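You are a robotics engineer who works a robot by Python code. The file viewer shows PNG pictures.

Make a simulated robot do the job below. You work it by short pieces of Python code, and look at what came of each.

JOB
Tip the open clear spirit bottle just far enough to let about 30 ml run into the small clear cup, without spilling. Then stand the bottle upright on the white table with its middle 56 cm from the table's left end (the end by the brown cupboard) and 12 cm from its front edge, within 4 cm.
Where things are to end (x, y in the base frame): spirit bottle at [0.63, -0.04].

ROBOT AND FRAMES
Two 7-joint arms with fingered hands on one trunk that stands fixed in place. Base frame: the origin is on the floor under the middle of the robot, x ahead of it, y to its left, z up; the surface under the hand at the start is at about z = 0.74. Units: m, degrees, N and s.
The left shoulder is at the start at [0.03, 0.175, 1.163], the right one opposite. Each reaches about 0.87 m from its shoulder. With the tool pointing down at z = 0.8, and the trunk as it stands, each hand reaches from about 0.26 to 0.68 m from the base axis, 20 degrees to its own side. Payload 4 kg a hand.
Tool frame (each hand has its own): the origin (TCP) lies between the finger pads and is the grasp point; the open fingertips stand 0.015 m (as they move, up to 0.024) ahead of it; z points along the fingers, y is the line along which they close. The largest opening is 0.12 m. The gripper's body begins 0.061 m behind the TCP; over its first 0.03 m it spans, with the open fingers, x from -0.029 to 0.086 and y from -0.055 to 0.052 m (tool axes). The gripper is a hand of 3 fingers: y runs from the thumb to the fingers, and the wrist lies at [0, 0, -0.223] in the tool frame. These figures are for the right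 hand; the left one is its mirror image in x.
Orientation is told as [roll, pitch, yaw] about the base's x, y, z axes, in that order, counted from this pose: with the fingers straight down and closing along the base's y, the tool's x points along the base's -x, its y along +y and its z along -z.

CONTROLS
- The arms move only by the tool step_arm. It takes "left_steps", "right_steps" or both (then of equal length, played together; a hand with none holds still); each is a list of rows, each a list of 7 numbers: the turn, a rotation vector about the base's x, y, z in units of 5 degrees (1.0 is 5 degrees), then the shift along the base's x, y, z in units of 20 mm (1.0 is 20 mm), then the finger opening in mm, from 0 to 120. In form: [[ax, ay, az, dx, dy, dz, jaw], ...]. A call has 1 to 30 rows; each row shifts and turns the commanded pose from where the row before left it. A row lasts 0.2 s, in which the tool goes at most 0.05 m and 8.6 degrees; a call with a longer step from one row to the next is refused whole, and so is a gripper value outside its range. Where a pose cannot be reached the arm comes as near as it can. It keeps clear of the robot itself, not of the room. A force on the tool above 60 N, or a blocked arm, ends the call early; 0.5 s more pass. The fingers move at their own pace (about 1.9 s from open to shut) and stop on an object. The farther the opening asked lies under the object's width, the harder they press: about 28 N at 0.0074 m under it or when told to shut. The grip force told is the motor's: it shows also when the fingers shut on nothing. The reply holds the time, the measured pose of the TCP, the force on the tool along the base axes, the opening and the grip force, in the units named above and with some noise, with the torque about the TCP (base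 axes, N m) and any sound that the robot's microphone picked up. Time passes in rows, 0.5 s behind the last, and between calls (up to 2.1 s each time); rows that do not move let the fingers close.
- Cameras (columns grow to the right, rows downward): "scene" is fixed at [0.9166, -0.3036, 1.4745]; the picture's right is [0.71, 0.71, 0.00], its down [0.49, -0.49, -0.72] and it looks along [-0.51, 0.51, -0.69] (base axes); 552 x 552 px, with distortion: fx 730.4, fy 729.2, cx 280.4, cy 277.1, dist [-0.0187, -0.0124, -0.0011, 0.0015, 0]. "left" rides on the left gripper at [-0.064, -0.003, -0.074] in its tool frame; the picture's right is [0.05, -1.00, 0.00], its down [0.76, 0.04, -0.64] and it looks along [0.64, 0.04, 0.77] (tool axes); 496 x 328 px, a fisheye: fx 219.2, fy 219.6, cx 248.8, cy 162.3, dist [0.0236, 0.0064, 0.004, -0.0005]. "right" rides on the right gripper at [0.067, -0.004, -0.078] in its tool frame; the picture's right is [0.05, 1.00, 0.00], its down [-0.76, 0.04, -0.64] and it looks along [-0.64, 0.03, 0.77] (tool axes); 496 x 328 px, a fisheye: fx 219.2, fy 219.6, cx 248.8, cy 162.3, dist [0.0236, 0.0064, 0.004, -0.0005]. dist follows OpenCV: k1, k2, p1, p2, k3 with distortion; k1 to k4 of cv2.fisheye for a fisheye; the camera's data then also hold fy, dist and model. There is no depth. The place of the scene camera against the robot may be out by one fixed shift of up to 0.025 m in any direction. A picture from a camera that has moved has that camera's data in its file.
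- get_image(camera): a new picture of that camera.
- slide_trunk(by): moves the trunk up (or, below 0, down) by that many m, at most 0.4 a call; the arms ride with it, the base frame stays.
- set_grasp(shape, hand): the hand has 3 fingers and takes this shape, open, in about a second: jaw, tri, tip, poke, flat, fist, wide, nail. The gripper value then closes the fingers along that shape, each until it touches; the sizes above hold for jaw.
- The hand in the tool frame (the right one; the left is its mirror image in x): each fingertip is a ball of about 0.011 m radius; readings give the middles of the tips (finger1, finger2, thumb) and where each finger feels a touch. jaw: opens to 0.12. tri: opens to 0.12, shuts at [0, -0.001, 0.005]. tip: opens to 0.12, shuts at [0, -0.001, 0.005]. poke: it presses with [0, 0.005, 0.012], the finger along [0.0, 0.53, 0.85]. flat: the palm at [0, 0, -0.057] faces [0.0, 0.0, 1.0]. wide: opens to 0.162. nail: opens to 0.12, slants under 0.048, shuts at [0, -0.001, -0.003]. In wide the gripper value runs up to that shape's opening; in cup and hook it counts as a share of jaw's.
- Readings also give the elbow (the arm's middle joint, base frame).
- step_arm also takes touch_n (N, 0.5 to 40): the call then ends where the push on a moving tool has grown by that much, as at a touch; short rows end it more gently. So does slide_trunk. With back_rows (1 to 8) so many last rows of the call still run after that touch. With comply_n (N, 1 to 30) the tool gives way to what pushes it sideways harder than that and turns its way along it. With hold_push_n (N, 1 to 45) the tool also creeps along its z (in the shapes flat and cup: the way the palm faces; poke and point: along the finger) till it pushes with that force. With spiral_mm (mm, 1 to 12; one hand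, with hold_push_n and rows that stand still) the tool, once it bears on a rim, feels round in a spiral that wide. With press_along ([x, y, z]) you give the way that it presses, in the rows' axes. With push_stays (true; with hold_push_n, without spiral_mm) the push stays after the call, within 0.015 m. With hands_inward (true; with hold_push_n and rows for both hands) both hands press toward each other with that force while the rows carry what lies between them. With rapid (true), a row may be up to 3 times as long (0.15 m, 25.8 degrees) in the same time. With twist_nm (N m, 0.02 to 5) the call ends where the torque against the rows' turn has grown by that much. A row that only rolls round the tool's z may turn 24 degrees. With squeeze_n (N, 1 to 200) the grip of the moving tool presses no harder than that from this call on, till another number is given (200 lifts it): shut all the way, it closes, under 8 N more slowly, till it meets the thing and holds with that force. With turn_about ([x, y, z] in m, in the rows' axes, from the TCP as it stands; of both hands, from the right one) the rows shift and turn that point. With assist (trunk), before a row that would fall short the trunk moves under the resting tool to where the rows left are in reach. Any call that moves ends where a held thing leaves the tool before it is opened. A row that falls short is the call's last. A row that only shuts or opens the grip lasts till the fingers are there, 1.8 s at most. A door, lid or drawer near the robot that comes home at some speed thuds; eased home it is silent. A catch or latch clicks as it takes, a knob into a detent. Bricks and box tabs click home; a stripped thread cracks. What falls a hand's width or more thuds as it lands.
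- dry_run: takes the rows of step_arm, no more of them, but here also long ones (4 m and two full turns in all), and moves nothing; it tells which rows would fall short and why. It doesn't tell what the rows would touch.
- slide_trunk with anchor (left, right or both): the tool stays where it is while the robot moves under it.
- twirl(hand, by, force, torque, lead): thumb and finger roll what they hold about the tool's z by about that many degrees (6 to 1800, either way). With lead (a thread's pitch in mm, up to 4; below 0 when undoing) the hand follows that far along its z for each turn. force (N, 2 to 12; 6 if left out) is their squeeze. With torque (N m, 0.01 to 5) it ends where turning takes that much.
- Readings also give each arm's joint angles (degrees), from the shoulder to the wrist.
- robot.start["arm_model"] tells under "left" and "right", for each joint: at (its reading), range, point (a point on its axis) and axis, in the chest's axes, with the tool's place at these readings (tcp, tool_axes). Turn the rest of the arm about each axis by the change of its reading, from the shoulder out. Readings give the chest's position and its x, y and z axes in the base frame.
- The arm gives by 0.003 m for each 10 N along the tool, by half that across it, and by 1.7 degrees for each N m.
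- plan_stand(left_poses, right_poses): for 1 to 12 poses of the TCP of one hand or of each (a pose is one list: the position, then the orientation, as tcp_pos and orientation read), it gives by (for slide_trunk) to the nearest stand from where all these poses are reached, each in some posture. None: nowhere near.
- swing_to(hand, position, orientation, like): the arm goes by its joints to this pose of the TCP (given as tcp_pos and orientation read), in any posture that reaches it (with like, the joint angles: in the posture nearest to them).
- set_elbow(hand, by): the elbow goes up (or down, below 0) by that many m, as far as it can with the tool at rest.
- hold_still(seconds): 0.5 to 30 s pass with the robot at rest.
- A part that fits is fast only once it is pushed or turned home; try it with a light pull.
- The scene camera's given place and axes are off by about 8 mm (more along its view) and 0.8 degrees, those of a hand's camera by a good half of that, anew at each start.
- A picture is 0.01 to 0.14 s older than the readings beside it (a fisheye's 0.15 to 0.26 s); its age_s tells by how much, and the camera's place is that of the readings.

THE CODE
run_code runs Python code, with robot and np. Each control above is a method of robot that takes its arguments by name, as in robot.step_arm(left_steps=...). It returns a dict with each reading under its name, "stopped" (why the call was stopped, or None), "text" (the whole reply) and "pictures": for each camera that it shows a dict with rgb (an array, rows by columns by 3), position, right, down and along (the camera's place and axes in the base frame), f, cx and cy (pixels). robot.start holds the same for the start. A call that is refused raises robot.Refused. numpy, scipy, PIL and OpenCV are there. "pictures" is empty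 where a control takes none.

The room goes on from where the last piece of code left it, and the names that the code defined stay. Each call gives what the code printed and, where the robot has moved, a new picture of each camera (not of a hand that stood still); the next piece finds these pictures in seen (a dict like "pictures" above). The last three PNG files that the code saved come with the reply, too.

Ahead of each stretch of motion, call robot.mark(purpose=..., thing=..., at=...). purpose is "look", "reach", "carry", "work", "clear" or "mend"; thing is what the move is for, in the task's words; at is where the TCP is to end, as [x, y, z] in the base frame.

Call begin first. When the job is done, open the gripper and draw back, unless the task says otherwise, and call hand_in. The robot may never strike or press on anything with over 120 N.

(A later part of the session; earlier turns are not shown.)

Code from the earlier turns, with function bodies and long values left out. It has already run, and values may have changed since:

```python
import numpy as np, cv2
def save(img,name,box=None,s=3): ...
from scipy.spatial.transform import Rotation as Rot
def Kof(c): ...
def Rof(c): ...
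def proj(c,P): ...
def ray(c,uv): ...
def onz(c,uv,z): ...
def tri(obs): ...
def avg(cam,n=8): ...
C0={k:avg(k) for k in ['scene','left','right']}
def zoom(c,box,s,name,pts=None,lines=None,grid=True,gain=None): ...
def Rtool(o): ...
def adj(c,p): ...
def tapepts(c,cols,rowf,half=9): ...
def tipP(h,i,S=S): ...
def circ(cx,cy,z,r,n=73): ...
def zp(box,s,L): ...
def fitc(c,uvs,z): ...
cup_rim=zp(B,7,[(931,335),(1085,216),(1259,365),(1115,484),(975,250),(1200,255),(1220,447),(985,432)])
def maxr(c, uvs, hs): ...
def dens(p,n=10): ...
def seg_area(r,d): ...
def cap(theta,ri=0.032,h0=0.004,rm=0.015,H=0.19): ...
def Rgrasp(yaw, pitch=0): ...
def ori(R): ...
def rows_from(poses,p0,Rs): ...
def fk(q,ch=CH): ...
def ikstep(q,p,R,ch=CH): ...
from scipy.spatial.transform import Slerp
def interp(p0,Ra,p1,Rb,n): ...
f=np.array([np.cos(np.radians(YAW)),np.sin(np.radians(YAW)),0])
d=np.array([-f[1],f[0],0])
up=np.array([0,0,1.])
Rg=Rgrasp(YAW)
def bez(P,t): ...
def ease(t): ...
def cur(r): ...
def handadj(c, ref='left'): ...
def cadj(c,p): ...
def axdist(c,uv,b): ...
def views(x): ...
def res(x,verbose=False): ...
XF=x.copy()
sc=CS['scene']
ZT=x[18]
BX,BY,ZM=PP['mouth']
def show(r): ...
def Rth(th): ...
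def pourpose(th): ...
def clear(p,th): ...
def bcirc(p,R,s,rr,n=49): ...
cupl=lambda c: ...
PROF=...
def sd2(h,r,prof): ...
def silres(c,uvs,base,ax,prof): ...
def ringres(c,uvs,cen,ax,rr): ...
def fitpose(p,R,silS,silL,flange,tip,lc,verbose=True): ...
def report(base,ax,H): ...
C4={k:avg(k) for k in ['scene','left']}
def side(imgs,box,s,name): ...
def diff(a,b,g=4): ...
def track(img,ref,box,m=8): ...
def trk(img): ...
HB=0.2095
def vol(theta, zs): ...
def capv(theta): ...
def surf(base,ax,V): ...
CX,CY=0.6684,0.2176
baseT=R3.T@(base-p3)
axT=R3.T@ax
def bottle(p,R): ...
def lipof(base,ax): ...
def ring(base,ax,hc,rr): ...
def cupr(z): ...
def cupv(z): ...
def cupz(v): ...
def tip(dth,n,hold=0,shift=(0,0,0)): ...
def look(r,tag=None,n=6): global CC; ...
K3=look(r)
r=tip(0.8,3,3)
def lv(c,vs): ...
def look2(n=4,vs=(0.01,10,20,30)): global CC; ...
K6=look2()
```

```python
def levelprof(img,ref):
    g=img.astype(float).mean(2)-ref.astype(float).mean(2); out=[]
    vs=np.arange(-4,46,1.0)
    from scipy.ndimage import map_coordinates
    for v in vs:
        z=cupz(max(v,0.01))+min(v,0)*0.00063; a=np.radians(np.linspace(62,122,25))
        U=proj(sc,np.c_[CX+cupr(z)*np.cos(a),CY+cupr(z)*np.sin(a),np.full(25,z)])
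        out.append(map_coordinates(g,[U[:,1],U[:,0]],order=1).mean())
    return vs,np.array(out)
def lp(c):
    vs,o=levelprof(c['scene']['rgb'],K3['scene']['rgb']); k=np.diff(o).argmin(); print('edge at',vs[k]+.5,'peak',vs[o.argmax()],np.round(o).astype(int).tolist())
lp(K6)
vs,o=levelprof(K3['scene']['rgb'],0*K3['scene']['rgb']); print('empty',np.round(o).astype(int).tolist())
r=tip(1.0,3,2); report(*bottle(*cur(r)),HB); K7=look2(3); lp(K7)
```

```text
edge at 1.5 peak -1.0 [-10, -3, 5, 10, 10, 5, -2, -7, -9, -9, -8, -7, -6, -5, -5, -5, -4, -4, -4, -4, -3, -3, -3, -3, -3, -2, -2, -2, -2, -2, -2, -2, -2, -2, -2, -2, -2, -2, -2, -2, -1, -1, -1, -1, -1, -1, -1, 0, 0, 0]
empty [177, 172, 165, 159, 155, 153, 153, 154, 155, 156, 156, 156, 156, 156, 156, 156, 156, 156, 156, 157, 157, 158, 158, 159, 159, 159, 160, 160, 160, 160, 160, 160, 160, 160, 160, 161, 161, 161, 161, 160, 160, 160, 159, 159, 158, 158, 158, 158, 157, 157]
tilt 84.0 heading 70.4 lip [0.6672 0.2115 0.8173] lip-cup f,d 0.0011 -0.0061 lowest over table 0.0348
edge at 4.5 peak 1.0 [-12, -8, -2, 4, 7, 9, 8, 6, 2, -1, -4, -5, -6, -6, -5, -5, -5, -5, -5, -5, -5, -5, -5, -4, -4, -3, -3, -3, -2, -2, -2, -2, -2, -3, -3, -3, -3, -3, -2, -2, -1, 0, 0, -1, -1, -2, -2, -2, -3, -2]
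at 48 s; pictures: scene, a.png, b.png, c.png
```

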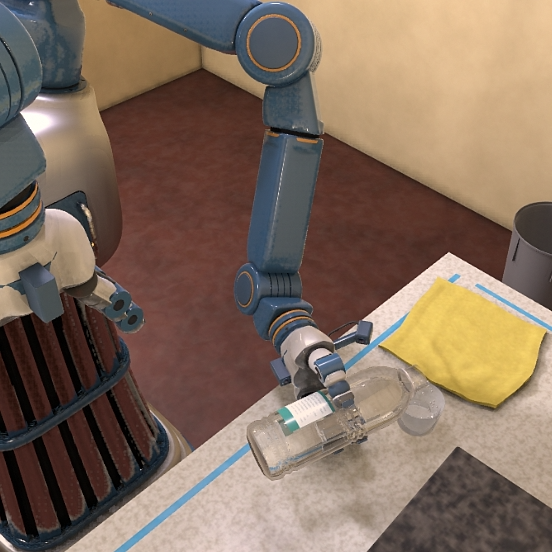

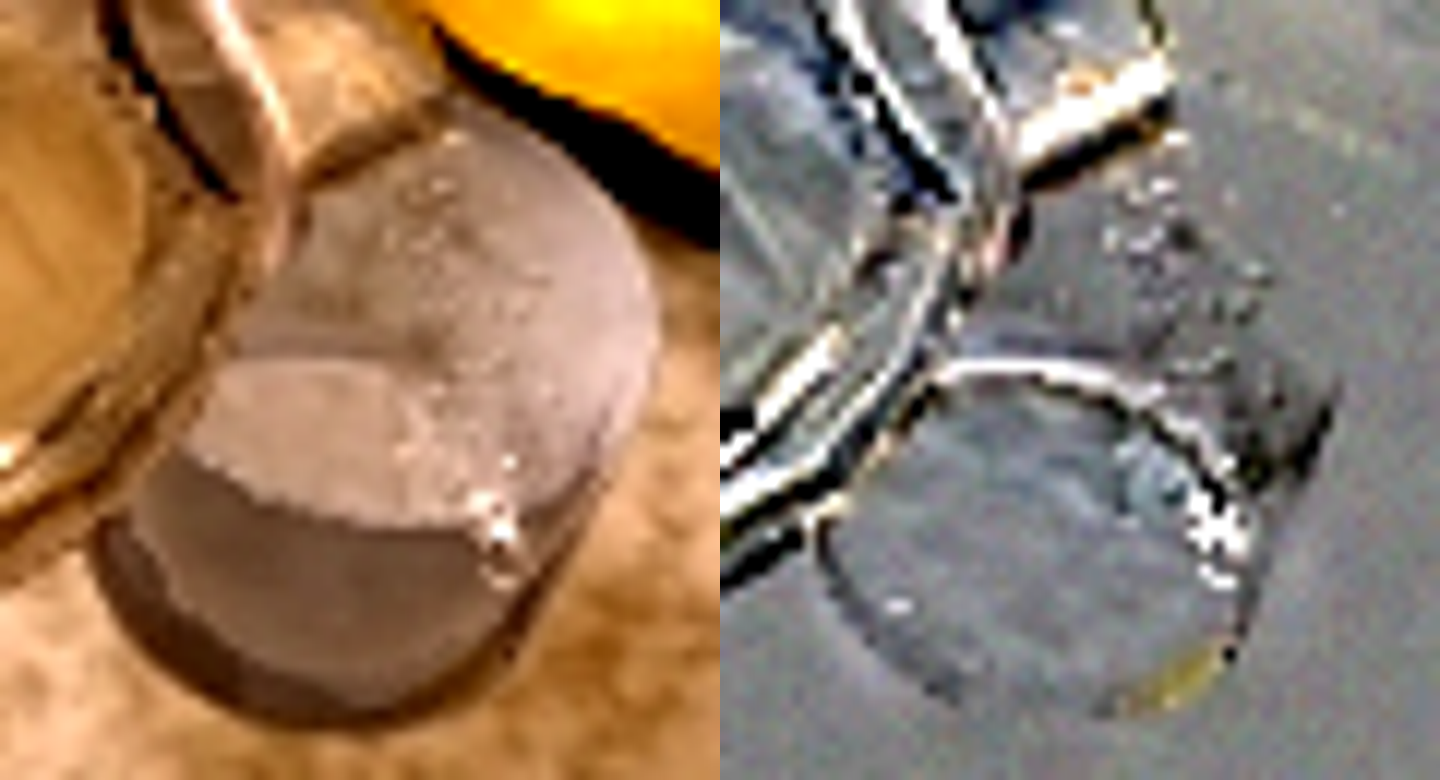

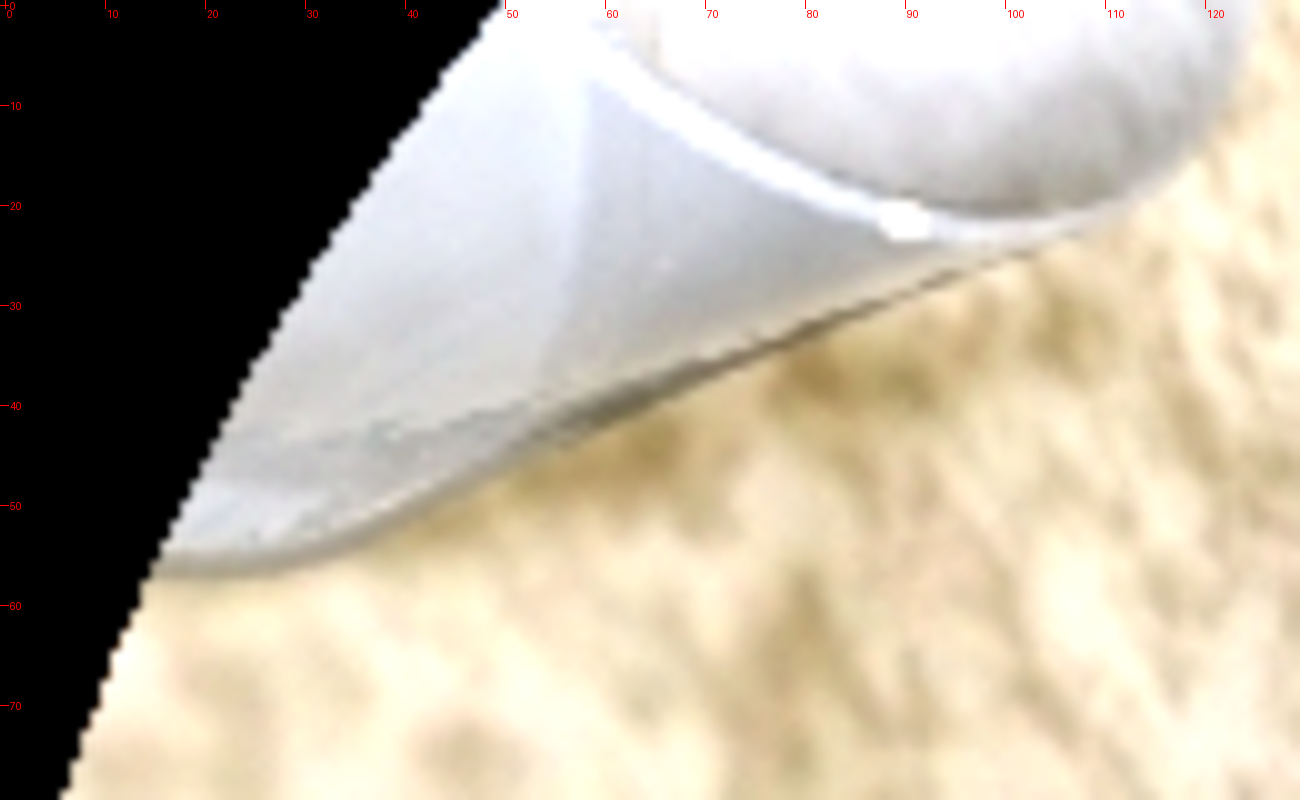

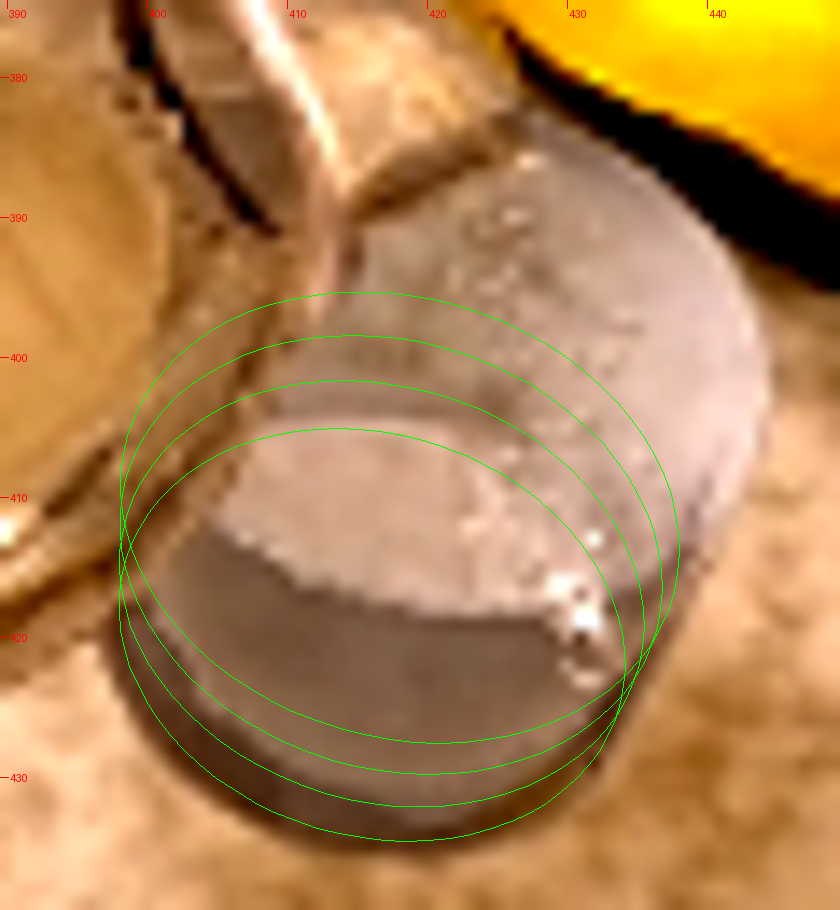

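```python
def look3(n=3,vs=(0.01,10,20,30),off=np.zeros(3)):
    global CC,lc
    CC={k:avg(k,n) for k in ['scene','left']}
    lc=cadj(CC['left'],XF[6:12]); lc['position']=lc['position']+off
    box=(390,375,450,440)
    g=lambda i:np.clip((i.astype(float)-150)*3+128,0,255).astype(np.uint8)
    side([g(CC['scene']['rgb']),diff(CC['scene']['rgb'],K3['scene']['rgb'],7)],box,12,'a.png')
    c=dict(CC['left']); c['rgb']=np.clip((c['rgb'].astype(float)-165)*3.5+128,0,255).astype(np.uint8)
    zoom(c,(0,0,130,70),10,'b.png')
    zoom(c,(0,0,130,70),10,'c.png',lines=lv(lc,vs)+[proj(lc,circ(CX,CY,0.787,0.0283)),proj(lc,circ(CX,CY,0.7435,0.024))])
    return CC
K8=look3(); lp(K8)
```

```text
edge at 4.5 peak 1.0 [-13, -8, -1, 5, 9, 10, 10, 8, 4, 1, -3, -5, -6, -7, -7, -8, -8, -8, -8, -8, -8, -7, -6, -6, -5, -6, -6, -6, -6, -6, -5, -5, -4, -4, -4, -4, -3, -3, -3, -3, -3, -3, -2, -2, -1, -1, -1, 0, 0, 0]
at 50 s; pictures: a.png, b.png, c.png
```

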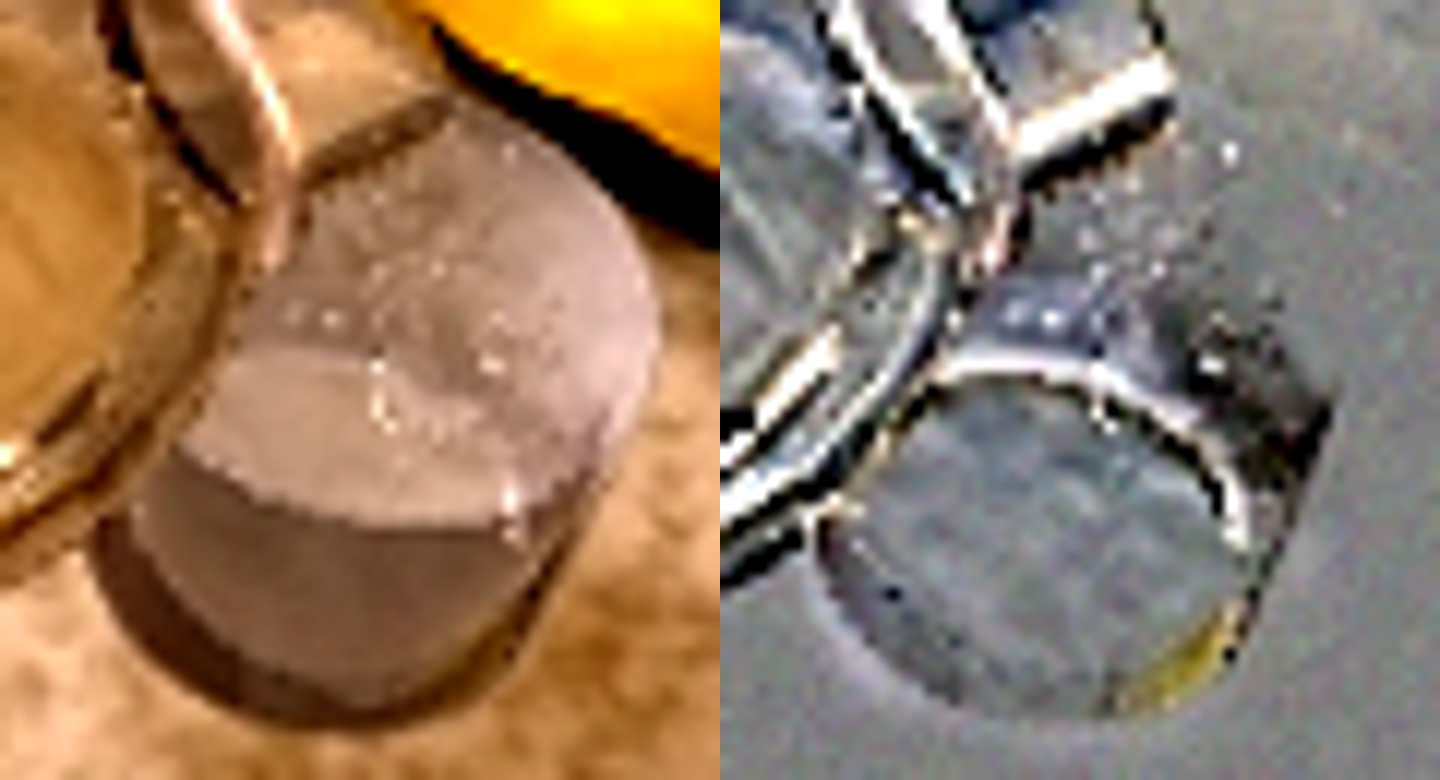

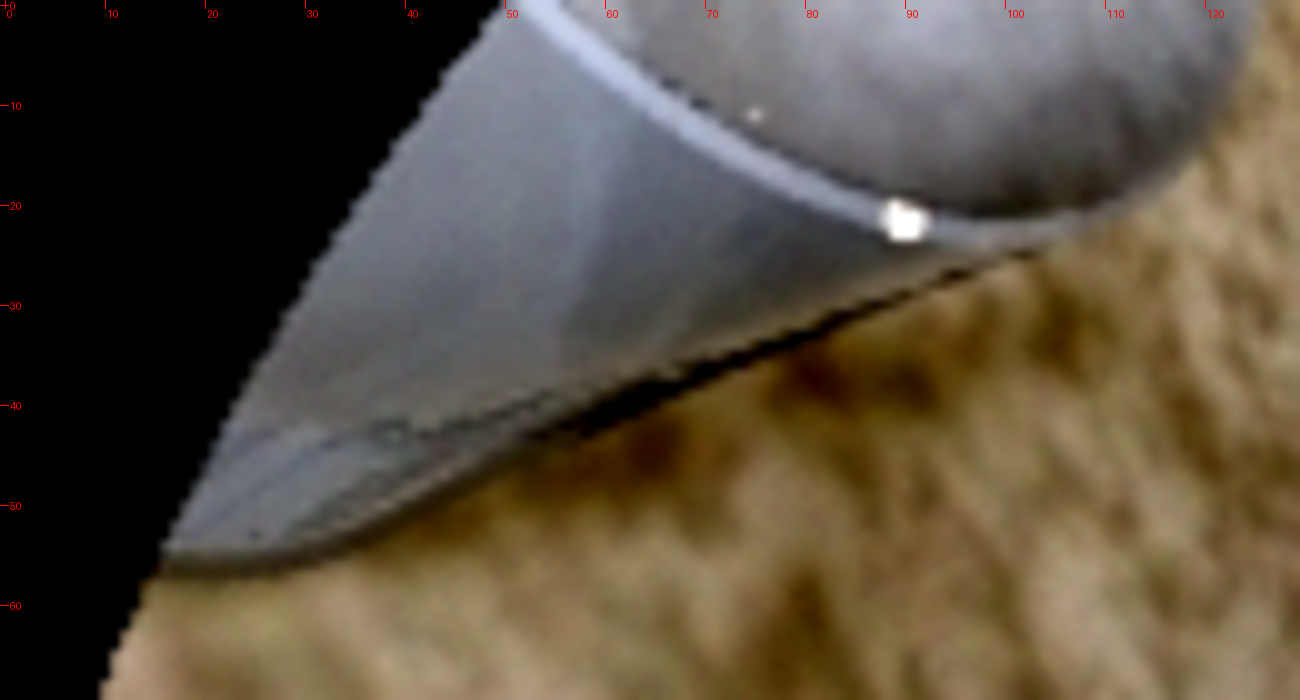

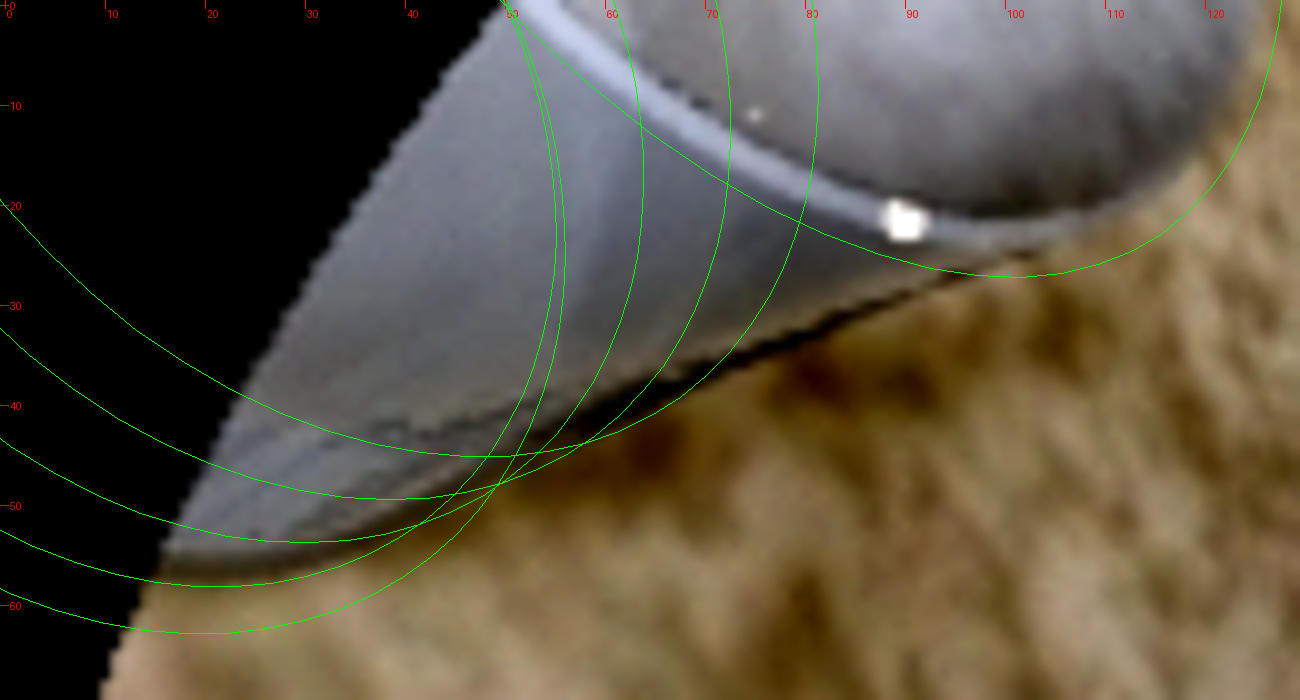

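```python
w=np.array([2.5,3,3,3,2.7,2.3,1.8,1.2,0.5]); tot=w.sum(); sh=0.014*up+0.016*d
rows=[[float(v) for v in np.r_[f*k/5,sh*(k/tot)/0.02,0]] for k in w]
r=robot.step_arm(left_steps=rows); show(r); r9=r; report(*bottle(*cur(r)),HB)
h9=robot.hold_still(seconds=4); print(h9['left_mean force'])
C9={k:avg(k,10) for k in ['scene','left']}
l9=cadj(C9['left'],XF[6:12])
c=dict(C9['left']); c['rgb']=np.clip((c['rgb'].astype(float)-165)*3.5+128,0,255).astype(np.uint8)
zoom(c,(0,0,130,170),8,'b.png')
zoom(c,(0,0,130,170),8,'c.png',lines=lv(l9,(0.01,20,30,40))+[proj(l9,circ(CX,CY,0.787,0.0283)),proj(l9,circ(CX,CY,0.7435,0.024))])
g=lambda i:np.clip((i.astype(float)-150)*3+128,0,255).astype(np.uint8)
side([g(C9['scene']['rgb']),diff(C9['scene']['rgb'],C4['scene']['rgb'],7)],(390,375,450,440),12,'a.png')
```

```text
clock: 54.5
left_tcp_pos: [0.6399, 0.1243, 0.8352]
left_orientation: [-90.1, -26.9, 67.9]
left_wrist_force: [-0.3, 0.5, -3.8]
left_moment: [0.1, -0.09, -0.03]
left_grip_width: 0.059
left_gripper_force: 15.6
left_shape: jaw
left_fingertips: [[-0.0152, 0.0402, 0.0043], [0.0149, 0.0398, 0.0049], [0.0006, -0.0411, 0.003]]
left_touch: [[-0.0146, 0.0317, 0.0023], [0.015, 0.0316, 0.002], [0.0001, -0.0314, 0.0015]]
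left_joint angles: [26.5, 84.4, 8.8, 85.2, -47.8, -69.1, 136.1]
left_elbow: [0.3335, 0.312, 1.1117]
left joints allow a turn about the tool's z of: [360.0, -60.0]
chest position: [0.0004, -0.0, 1.1623]
tilt 64.3 heading 70.4 lip [0.6697 0.2202 0.8678] lip-cup f,d 0.0002 0.0029 lowest over table 0.0214
[0.14, 0.0, -2.96]
at 59 s; pictures: scene, left, b.png, c.png, a.png
```

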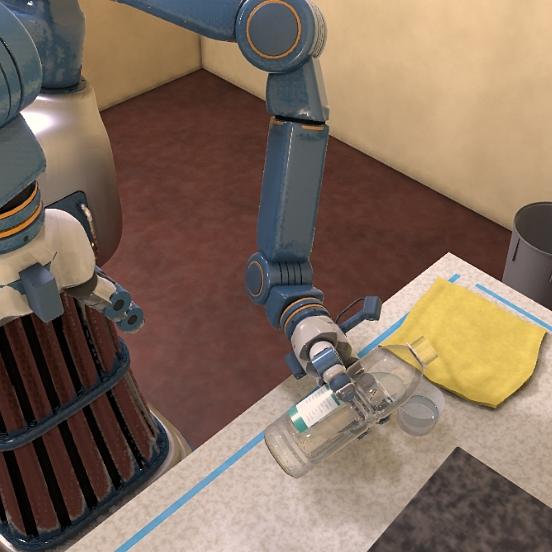

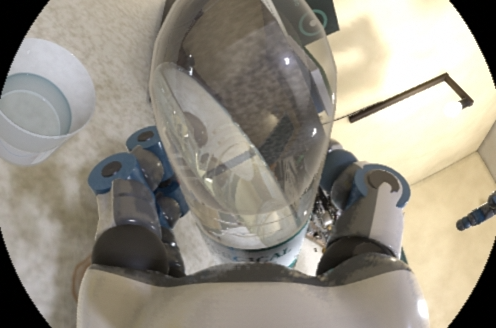

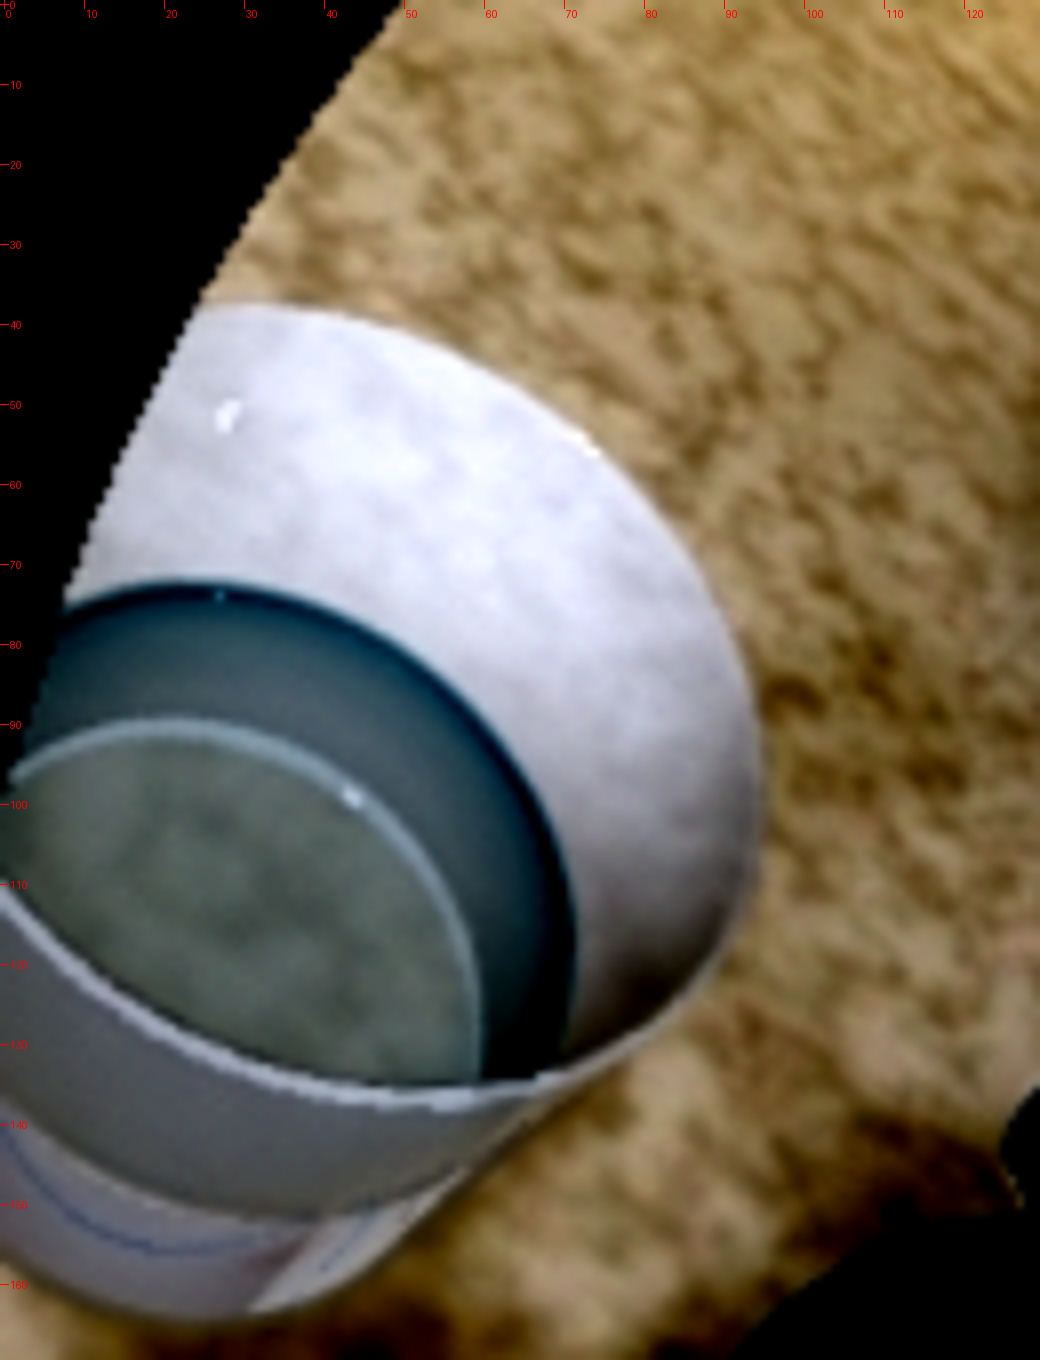

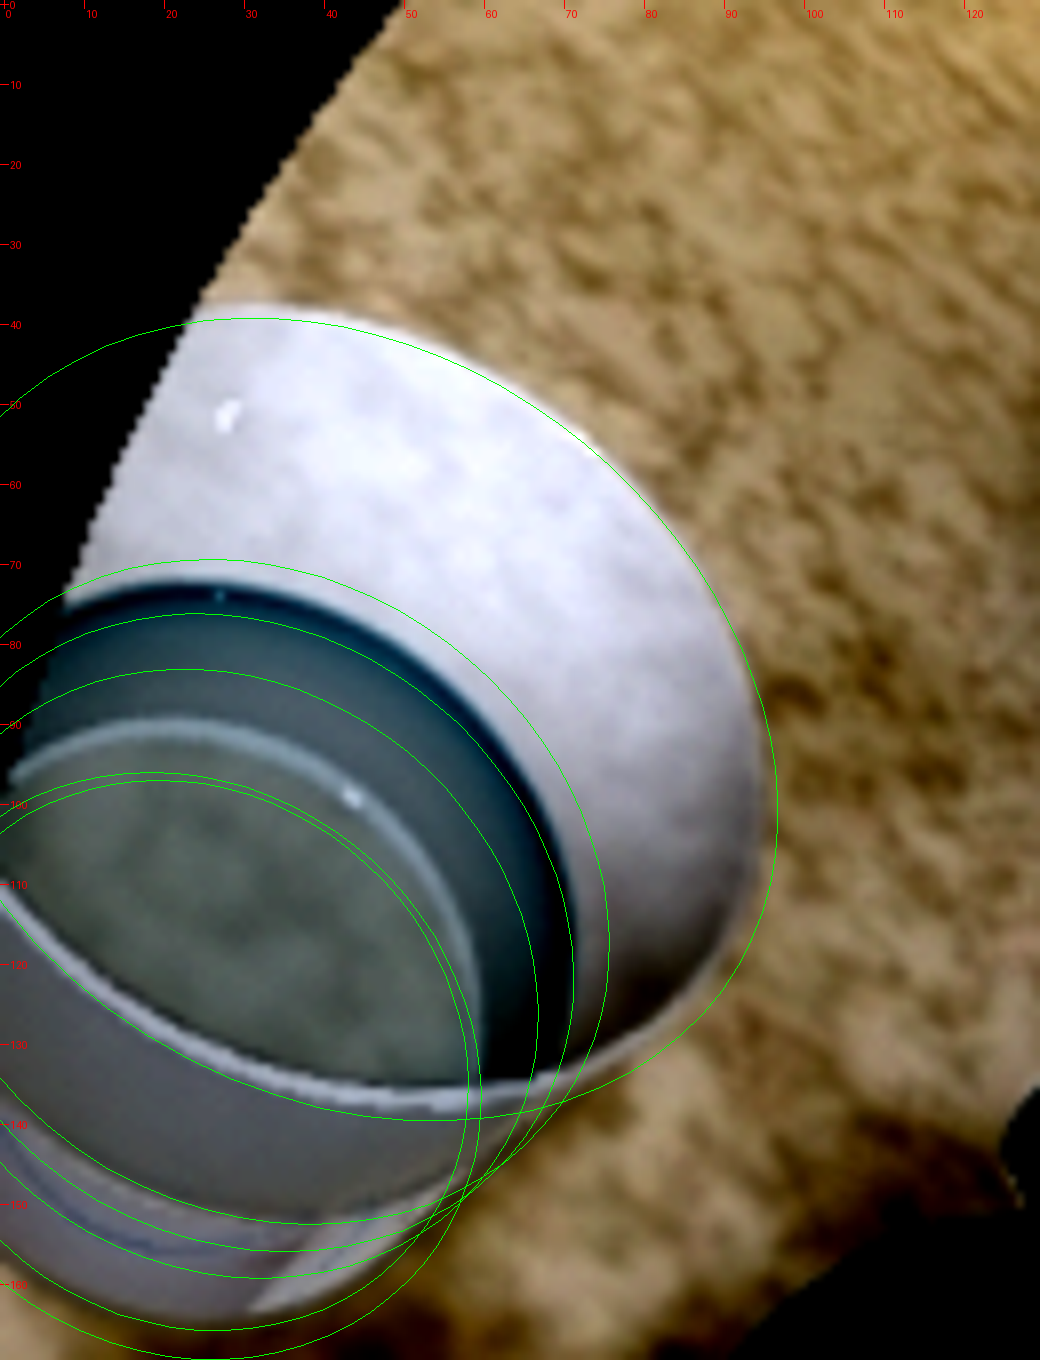

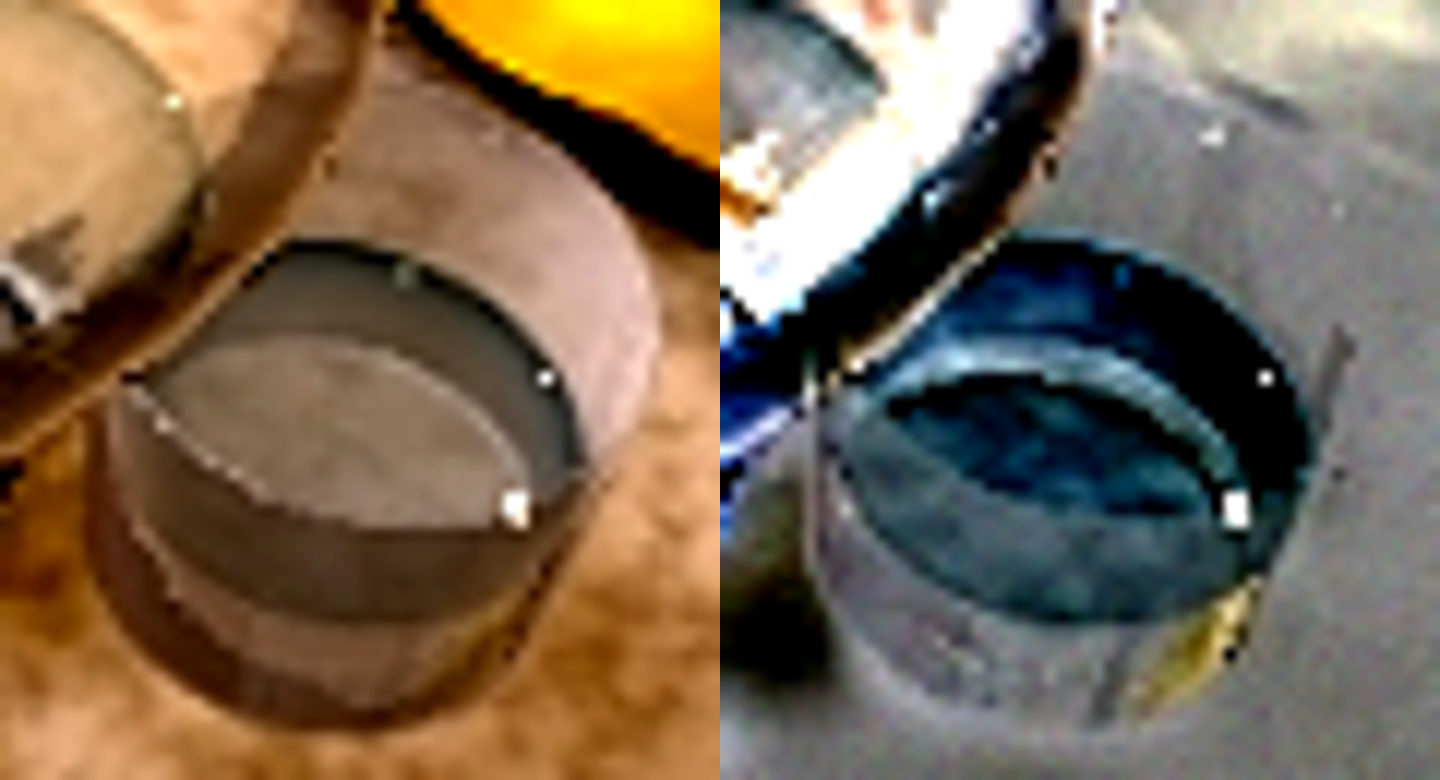

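```python
rim9=zp((0,0),8,[(260,303),(400,328),(520,392),(640,495),(720,610),(765,760),(745,910),(680,1010),(570,1080),(440,1108),(300,1095),(150,1030),(10,910)])
liq9=zp((0,0),8,[(75,600),(190,579),(300,596),(400,645),(490,725),(555,830),(578,940),(568,1040),(400,1205),(300,1221),(180,1203),(80,1160),(10,1112)])
cr,_=fitc(l9,rim9,0.787); print('rim',cr)
for z in np.arange(0.760,0.7681,0.002): print(round(z,3),fitc(l9,liq9,z),'model r',round(cupr(z),4),'ml',round(cupv(z),1))
liqS=zp((390,375),12,[(290,240),(340,238),(430,258),(510,310),(570,390),(588,460),(500,590),(440,617),(370,624),(280,603),(200,555),(140,480),(122,410)])
print('scene rim',fitc(sc,cup_rim,0.787))
for z in np.arange(0.760,0.7681,0.002): print(round(z,3),fitc(sc,liqS,z))
side([C9['scene']['rgb'],diff(C9['scene']['rgb'],C4['scene']['rgb'],4)],(340,330,500,480),5,'a.png')
```

```text
rim [0.6689 0.2188 0.0284]
0.76 (array([0.6723, 0.2187, 0.0255]), np.float64(0.0003)) model r 0.0242 ml 26.1
0.762 (array([0.6708, 0.2186, 0.0251]), np.float64(0.0003)) model r 0.0244 ml 29.8
0.764 (array([0.6693, 0.2186, 0.0246]), np.float64(0.0003)) model r 0.0246 ml 33.6
0.766 (array([0.6678, 0.2186, 0.0242]), np.float64(0.0003)) model r 0.0249 ml 37.4
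0.768 (array([0.6663, 0.2186, 0.0237]), np.float64(0.0003)) model r 0.0251 ml 41.3
scene rim (array([0.6687, 0.2175, 0.0284]), np.float64(0.0007))
0.76 (array([0.6674, 0.2212, 0.0241]), np.float64(0.0005))
0.762 (array([0.6681, 0.2198, 0.0241]), np.float64(0.0005))
0.764 (array([0.6688, 0.2184, 0.024 ]), np.float64(0.0005))
0.766 (array([0.6695, 0.217 , 0.0239]), np.float64(0.0005))
0.768 (array([0.6702, 0.2156, 0.0239]), np.float64(0.0005))
at 59 s; pictures: a.png
```

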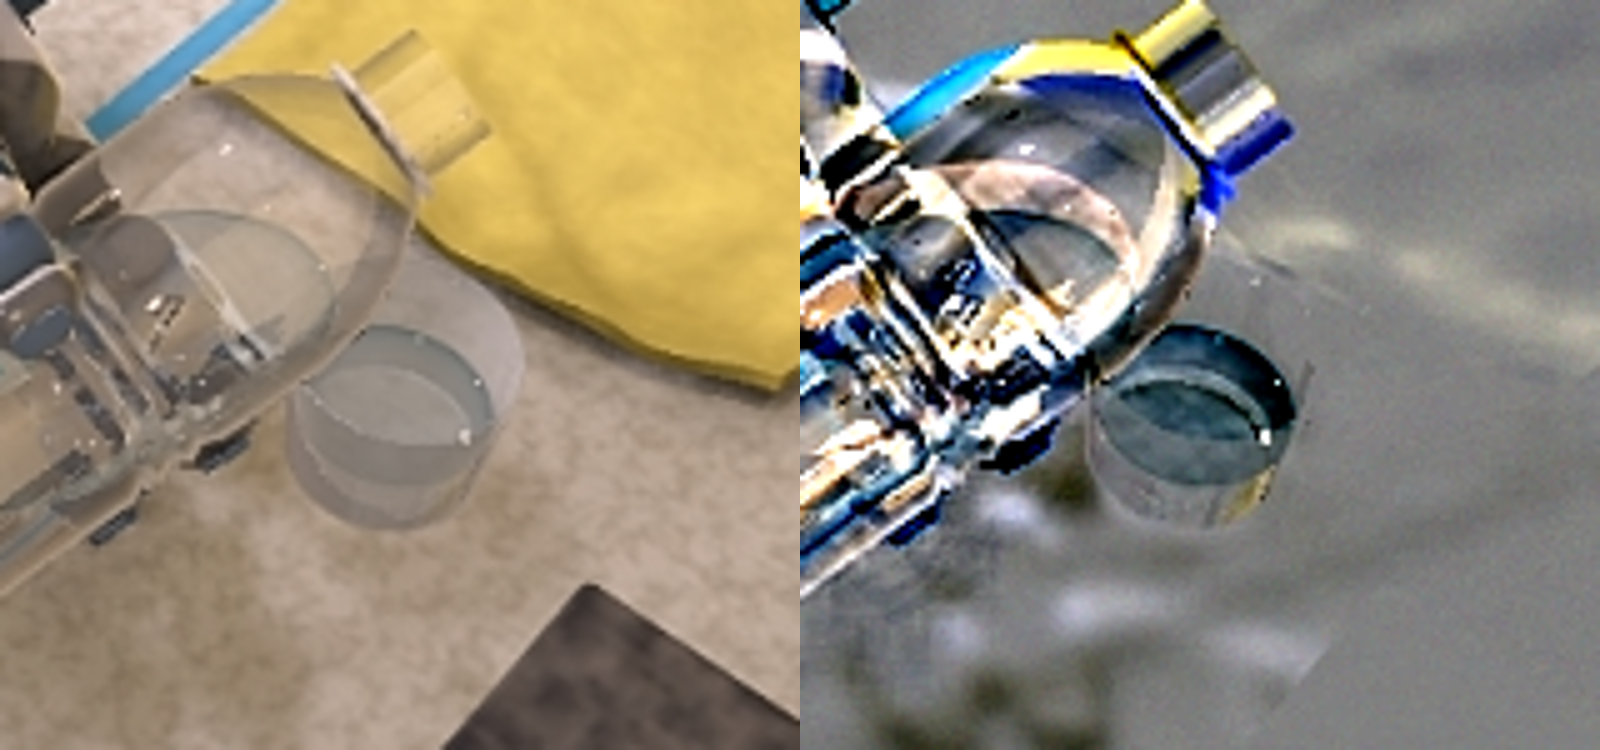

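```python
p0,Rs=cur(h9)
a_=Rg@axT; v=np.cross(a_,up); Rf=Rot.from_rotvec(v/np.linalg.norm(v)*np.arccos(a_@up)).as_matrix()@Rg
TG=np.array([0.629,-0.042,ZT]); Pset=TG-Rf@baseT; Pab=Pset+0.005*up
sl=Slerp([0,1],Rot.from_matrix([Rs,Rf])); n=24; poses=[]
for t in np.arange(1,n+1)/n:
    R=sl(ease(min(1,t/0.8))).as_matrix(); p=bez([p0,p0+0.05*up-0.02*d,Pab+0.04*up,Pab],ease(t)); poses.append((p,R,0))
def low(p,R):
    b,a=bottle(p,R); return min(b[2]+h*a[2]-rr*np.hypot(*a[:2]) for h,rr in PROF)-ZT
print(Pset,[round(low(p,R),3) for p,R,_ in poses])
rows=rows_from(poses,p0,Rs); dr=robot.dry_run(left_steps=rows); print(dr['text'])
if 'every row is in reach' in dr['text'] and min(low(p,R) for p,R,_ in poses)>0.004:
    robot.mark(purpose='carry',thing='spirit bottle',at=[float(v) for v in Pset])
    r=robot.step_arm(left_steps=rows); show(r)
    r=robot.step_arm(left_steps=[[0,0,0,0,0,-0.06,0]]*9,touch_n=2.5); show(r); r10=r; print(r['stopped'],bottle(*cur(r)))
```

```text
[ 0.6330643  -0.04297017  0.84792059] [np.float64(0.021), np.float64(0.022), np.float64(0.022), np.float64(0.022), np.float64(0.023), np.float64(0.024), np.float64(0.025), np.float64(0.025), np.float64(0.026), np.float64(0.027), np.float64(0.028), np.float64(0.028), np.float64(0.028), np.float64(0.027), np.float64(0.026), np.float64(0.025), np.float64(0.023), np.float64(0.02), np.float64(0.017), np.float64(0.013), np.float64(0.01), np.float64(0.007), np.float64(0.006), np.float64(0.005)]
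every row is in reach
left fingertips at the last pose, as now bent (base frame): [[0.654, -0.008, 0.87], [0.653, -0.007, 0.84], [0.621, -0.081, 0.853]]
clock: 63.7
left_tcp_pos: [0.6349, -0.0431, 0.8532]
left_orientation: [26.8, -87.4, -48.8]
left_wrist_force: [0.3, -0.2, -3.4]
left_moment: [0.01, 0.0, 0.04]
left_grip_width: 0.059
left_gripper_force: 16.3
left_shape: jaw
left_fingertips: [[-0.0163, 0.0396, 0.0047], [0.0149, 0.0398, 0.0049], [0.0006, -0.0411, 0.003]]
left_touch: [[-0.0153, 0.0323, 0.0022], [0.0144, 0.032, 0.0033], [0.0008, -0.0328, 0.0006]]
left_joint angles: [-1.4, 88.4, 2.3, 86.4, -18.5, -74.8, 69.5]
left_elbow: [0.3643, 0.1568, 1.1388]
left joints allow a turn about the tool's z of: [300.0, -160.0]
chest position: [0.0015, 0.0011, 1.1641]
clock: 65.9
left_tcp_pos: [0.634, -0.0415, 0.848]
left_orientation: [27.0, -87.4, -48.9]
left_wrist_force: [0.3, 1.2, -0.7]
left_moment: [0.04, 0.0, 0.0]
left_grip_width: 0.059
left_gripper_force: 16.0
left_shape: jaw
left_fingertips: [[-0.0146, 0.0395, 0.0047], [0.0149, 0.0398, 0.0049], [0.0006, -0.0411, 0.003]]
left_touch: [[-0.0152, 0.0323, 0.0021], [0.0148, 0.0318, 0.0024], [-0.0003, -0.0329, 0.0011]]
left_joint angles: [-1.1, 89.4, 2.2, 85.3, -18.8, -74.8, 69.6]
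left_elbow: [0.3631, 0.1569, 1.131]
left joints allow a turn about the tool's z of: [300.0, -150.0]
chest position: [0.0012, 0.0011, 1.1641]
stopped in row 8 (left hand): the force on the tool changed by as much as was asked; the commanded pose now lies on the row's line, as far along as the tool got
stopped in row 8 (left hand): the force on the tool changed by as much as was asked; the commanded pose now lies on the row's line, as far along as the tool got (array([ 0.62981485, -0.04049529,  0.74307752]), array([ 1.13558354e-03, -3.97333780e-04,  9.99999276e-01]))
at 66 s; pictures: scene, left
```

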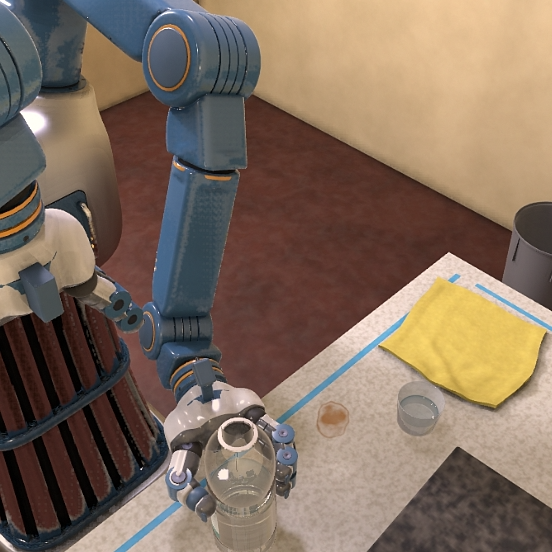

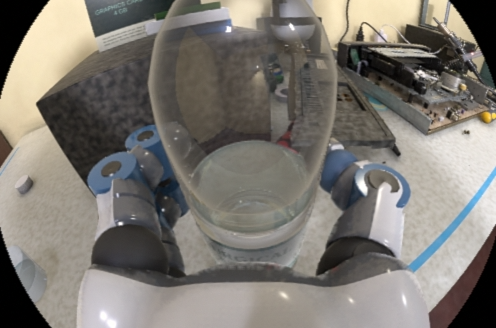

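```python
p0,Rs=cur(r10); Pe=p0-0.125*f+0.03*up; n=9
poses=[(p0,Rs,110)]+[(bez([p0,p0-0.07*f,Pe],ease(t)),Rs,110) for t in np.arange(1,n+1)/n]
rows=rows_from(poses,p0,Rs); dr=robot.dry_run(left_steps=rows); print(dr['text'])
if 'every row is in reach' in dr['text']:
    robot.mark(purpose='clear',thing='spirit bottle',at=[float(v) for v in Pe])
    r=robot.step_arm(left_steps=rows); show(r)
CE={k:avg(k) for k in ['scene','left']}
le=cadj(CE['left'],XF[6:12])
zoom(CE['scene'],(180,360,470,552),4,'a.png',lines=[proj(sc,circ(0.63,-0.04,ZM,0.0186))])
zoom(CE['left'],(150,0,350,220),5,'b.png',lines=[proj(le,circ(0.63,-0.04,ZT+h,rr)) for h,rr in [(0.002,0.029),(0.1125,0.032),(0.1025,0.032)]])
side([CE['scene']['rgb'],diff(CE['scene']['rgb'],C0['scene']['rgb'],4)],(340,330,500,480),5,'c.png')
```

```text
every row is in reach
left fingertips at the last pose, as now bent (base frame): [[0.538, 0.039, 0.893], [0.537, 0.04, 0.863], [0.505, -0.035, 0.876]]
clock: 69.4
left_tcp_pos: [0.518, 0.0043, 0.8771]
left_orientation: [27.3, -87.4, -49.1]
left_wrist_force: [0.0, 0.2, 0.0]
left_moment: [0.01, 0.0, -0.02]
left_grip_width: 0.1102
left_gripper_force: 0.1
left_shape: jaw
left_fingertips: [[-0.0148, 0.0661, 0.0056], [0.015, 0.0653, 0.0044], [0.0006, -0.0672, 0.0034]]
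left_joint angles: [2.3, 82.0, -0.5, 114.5, -22.1, -95.9, 64.2]
left_elbow: [0.3617, 0.1917, 1.1723]
left joints allow a turn about the tool's z of: [310.0, -170.0]
chest position: [0.0004, 0.0003, 1.1672]
at 69 s; pictures: scene, left, a.png, b.png, c.png
```

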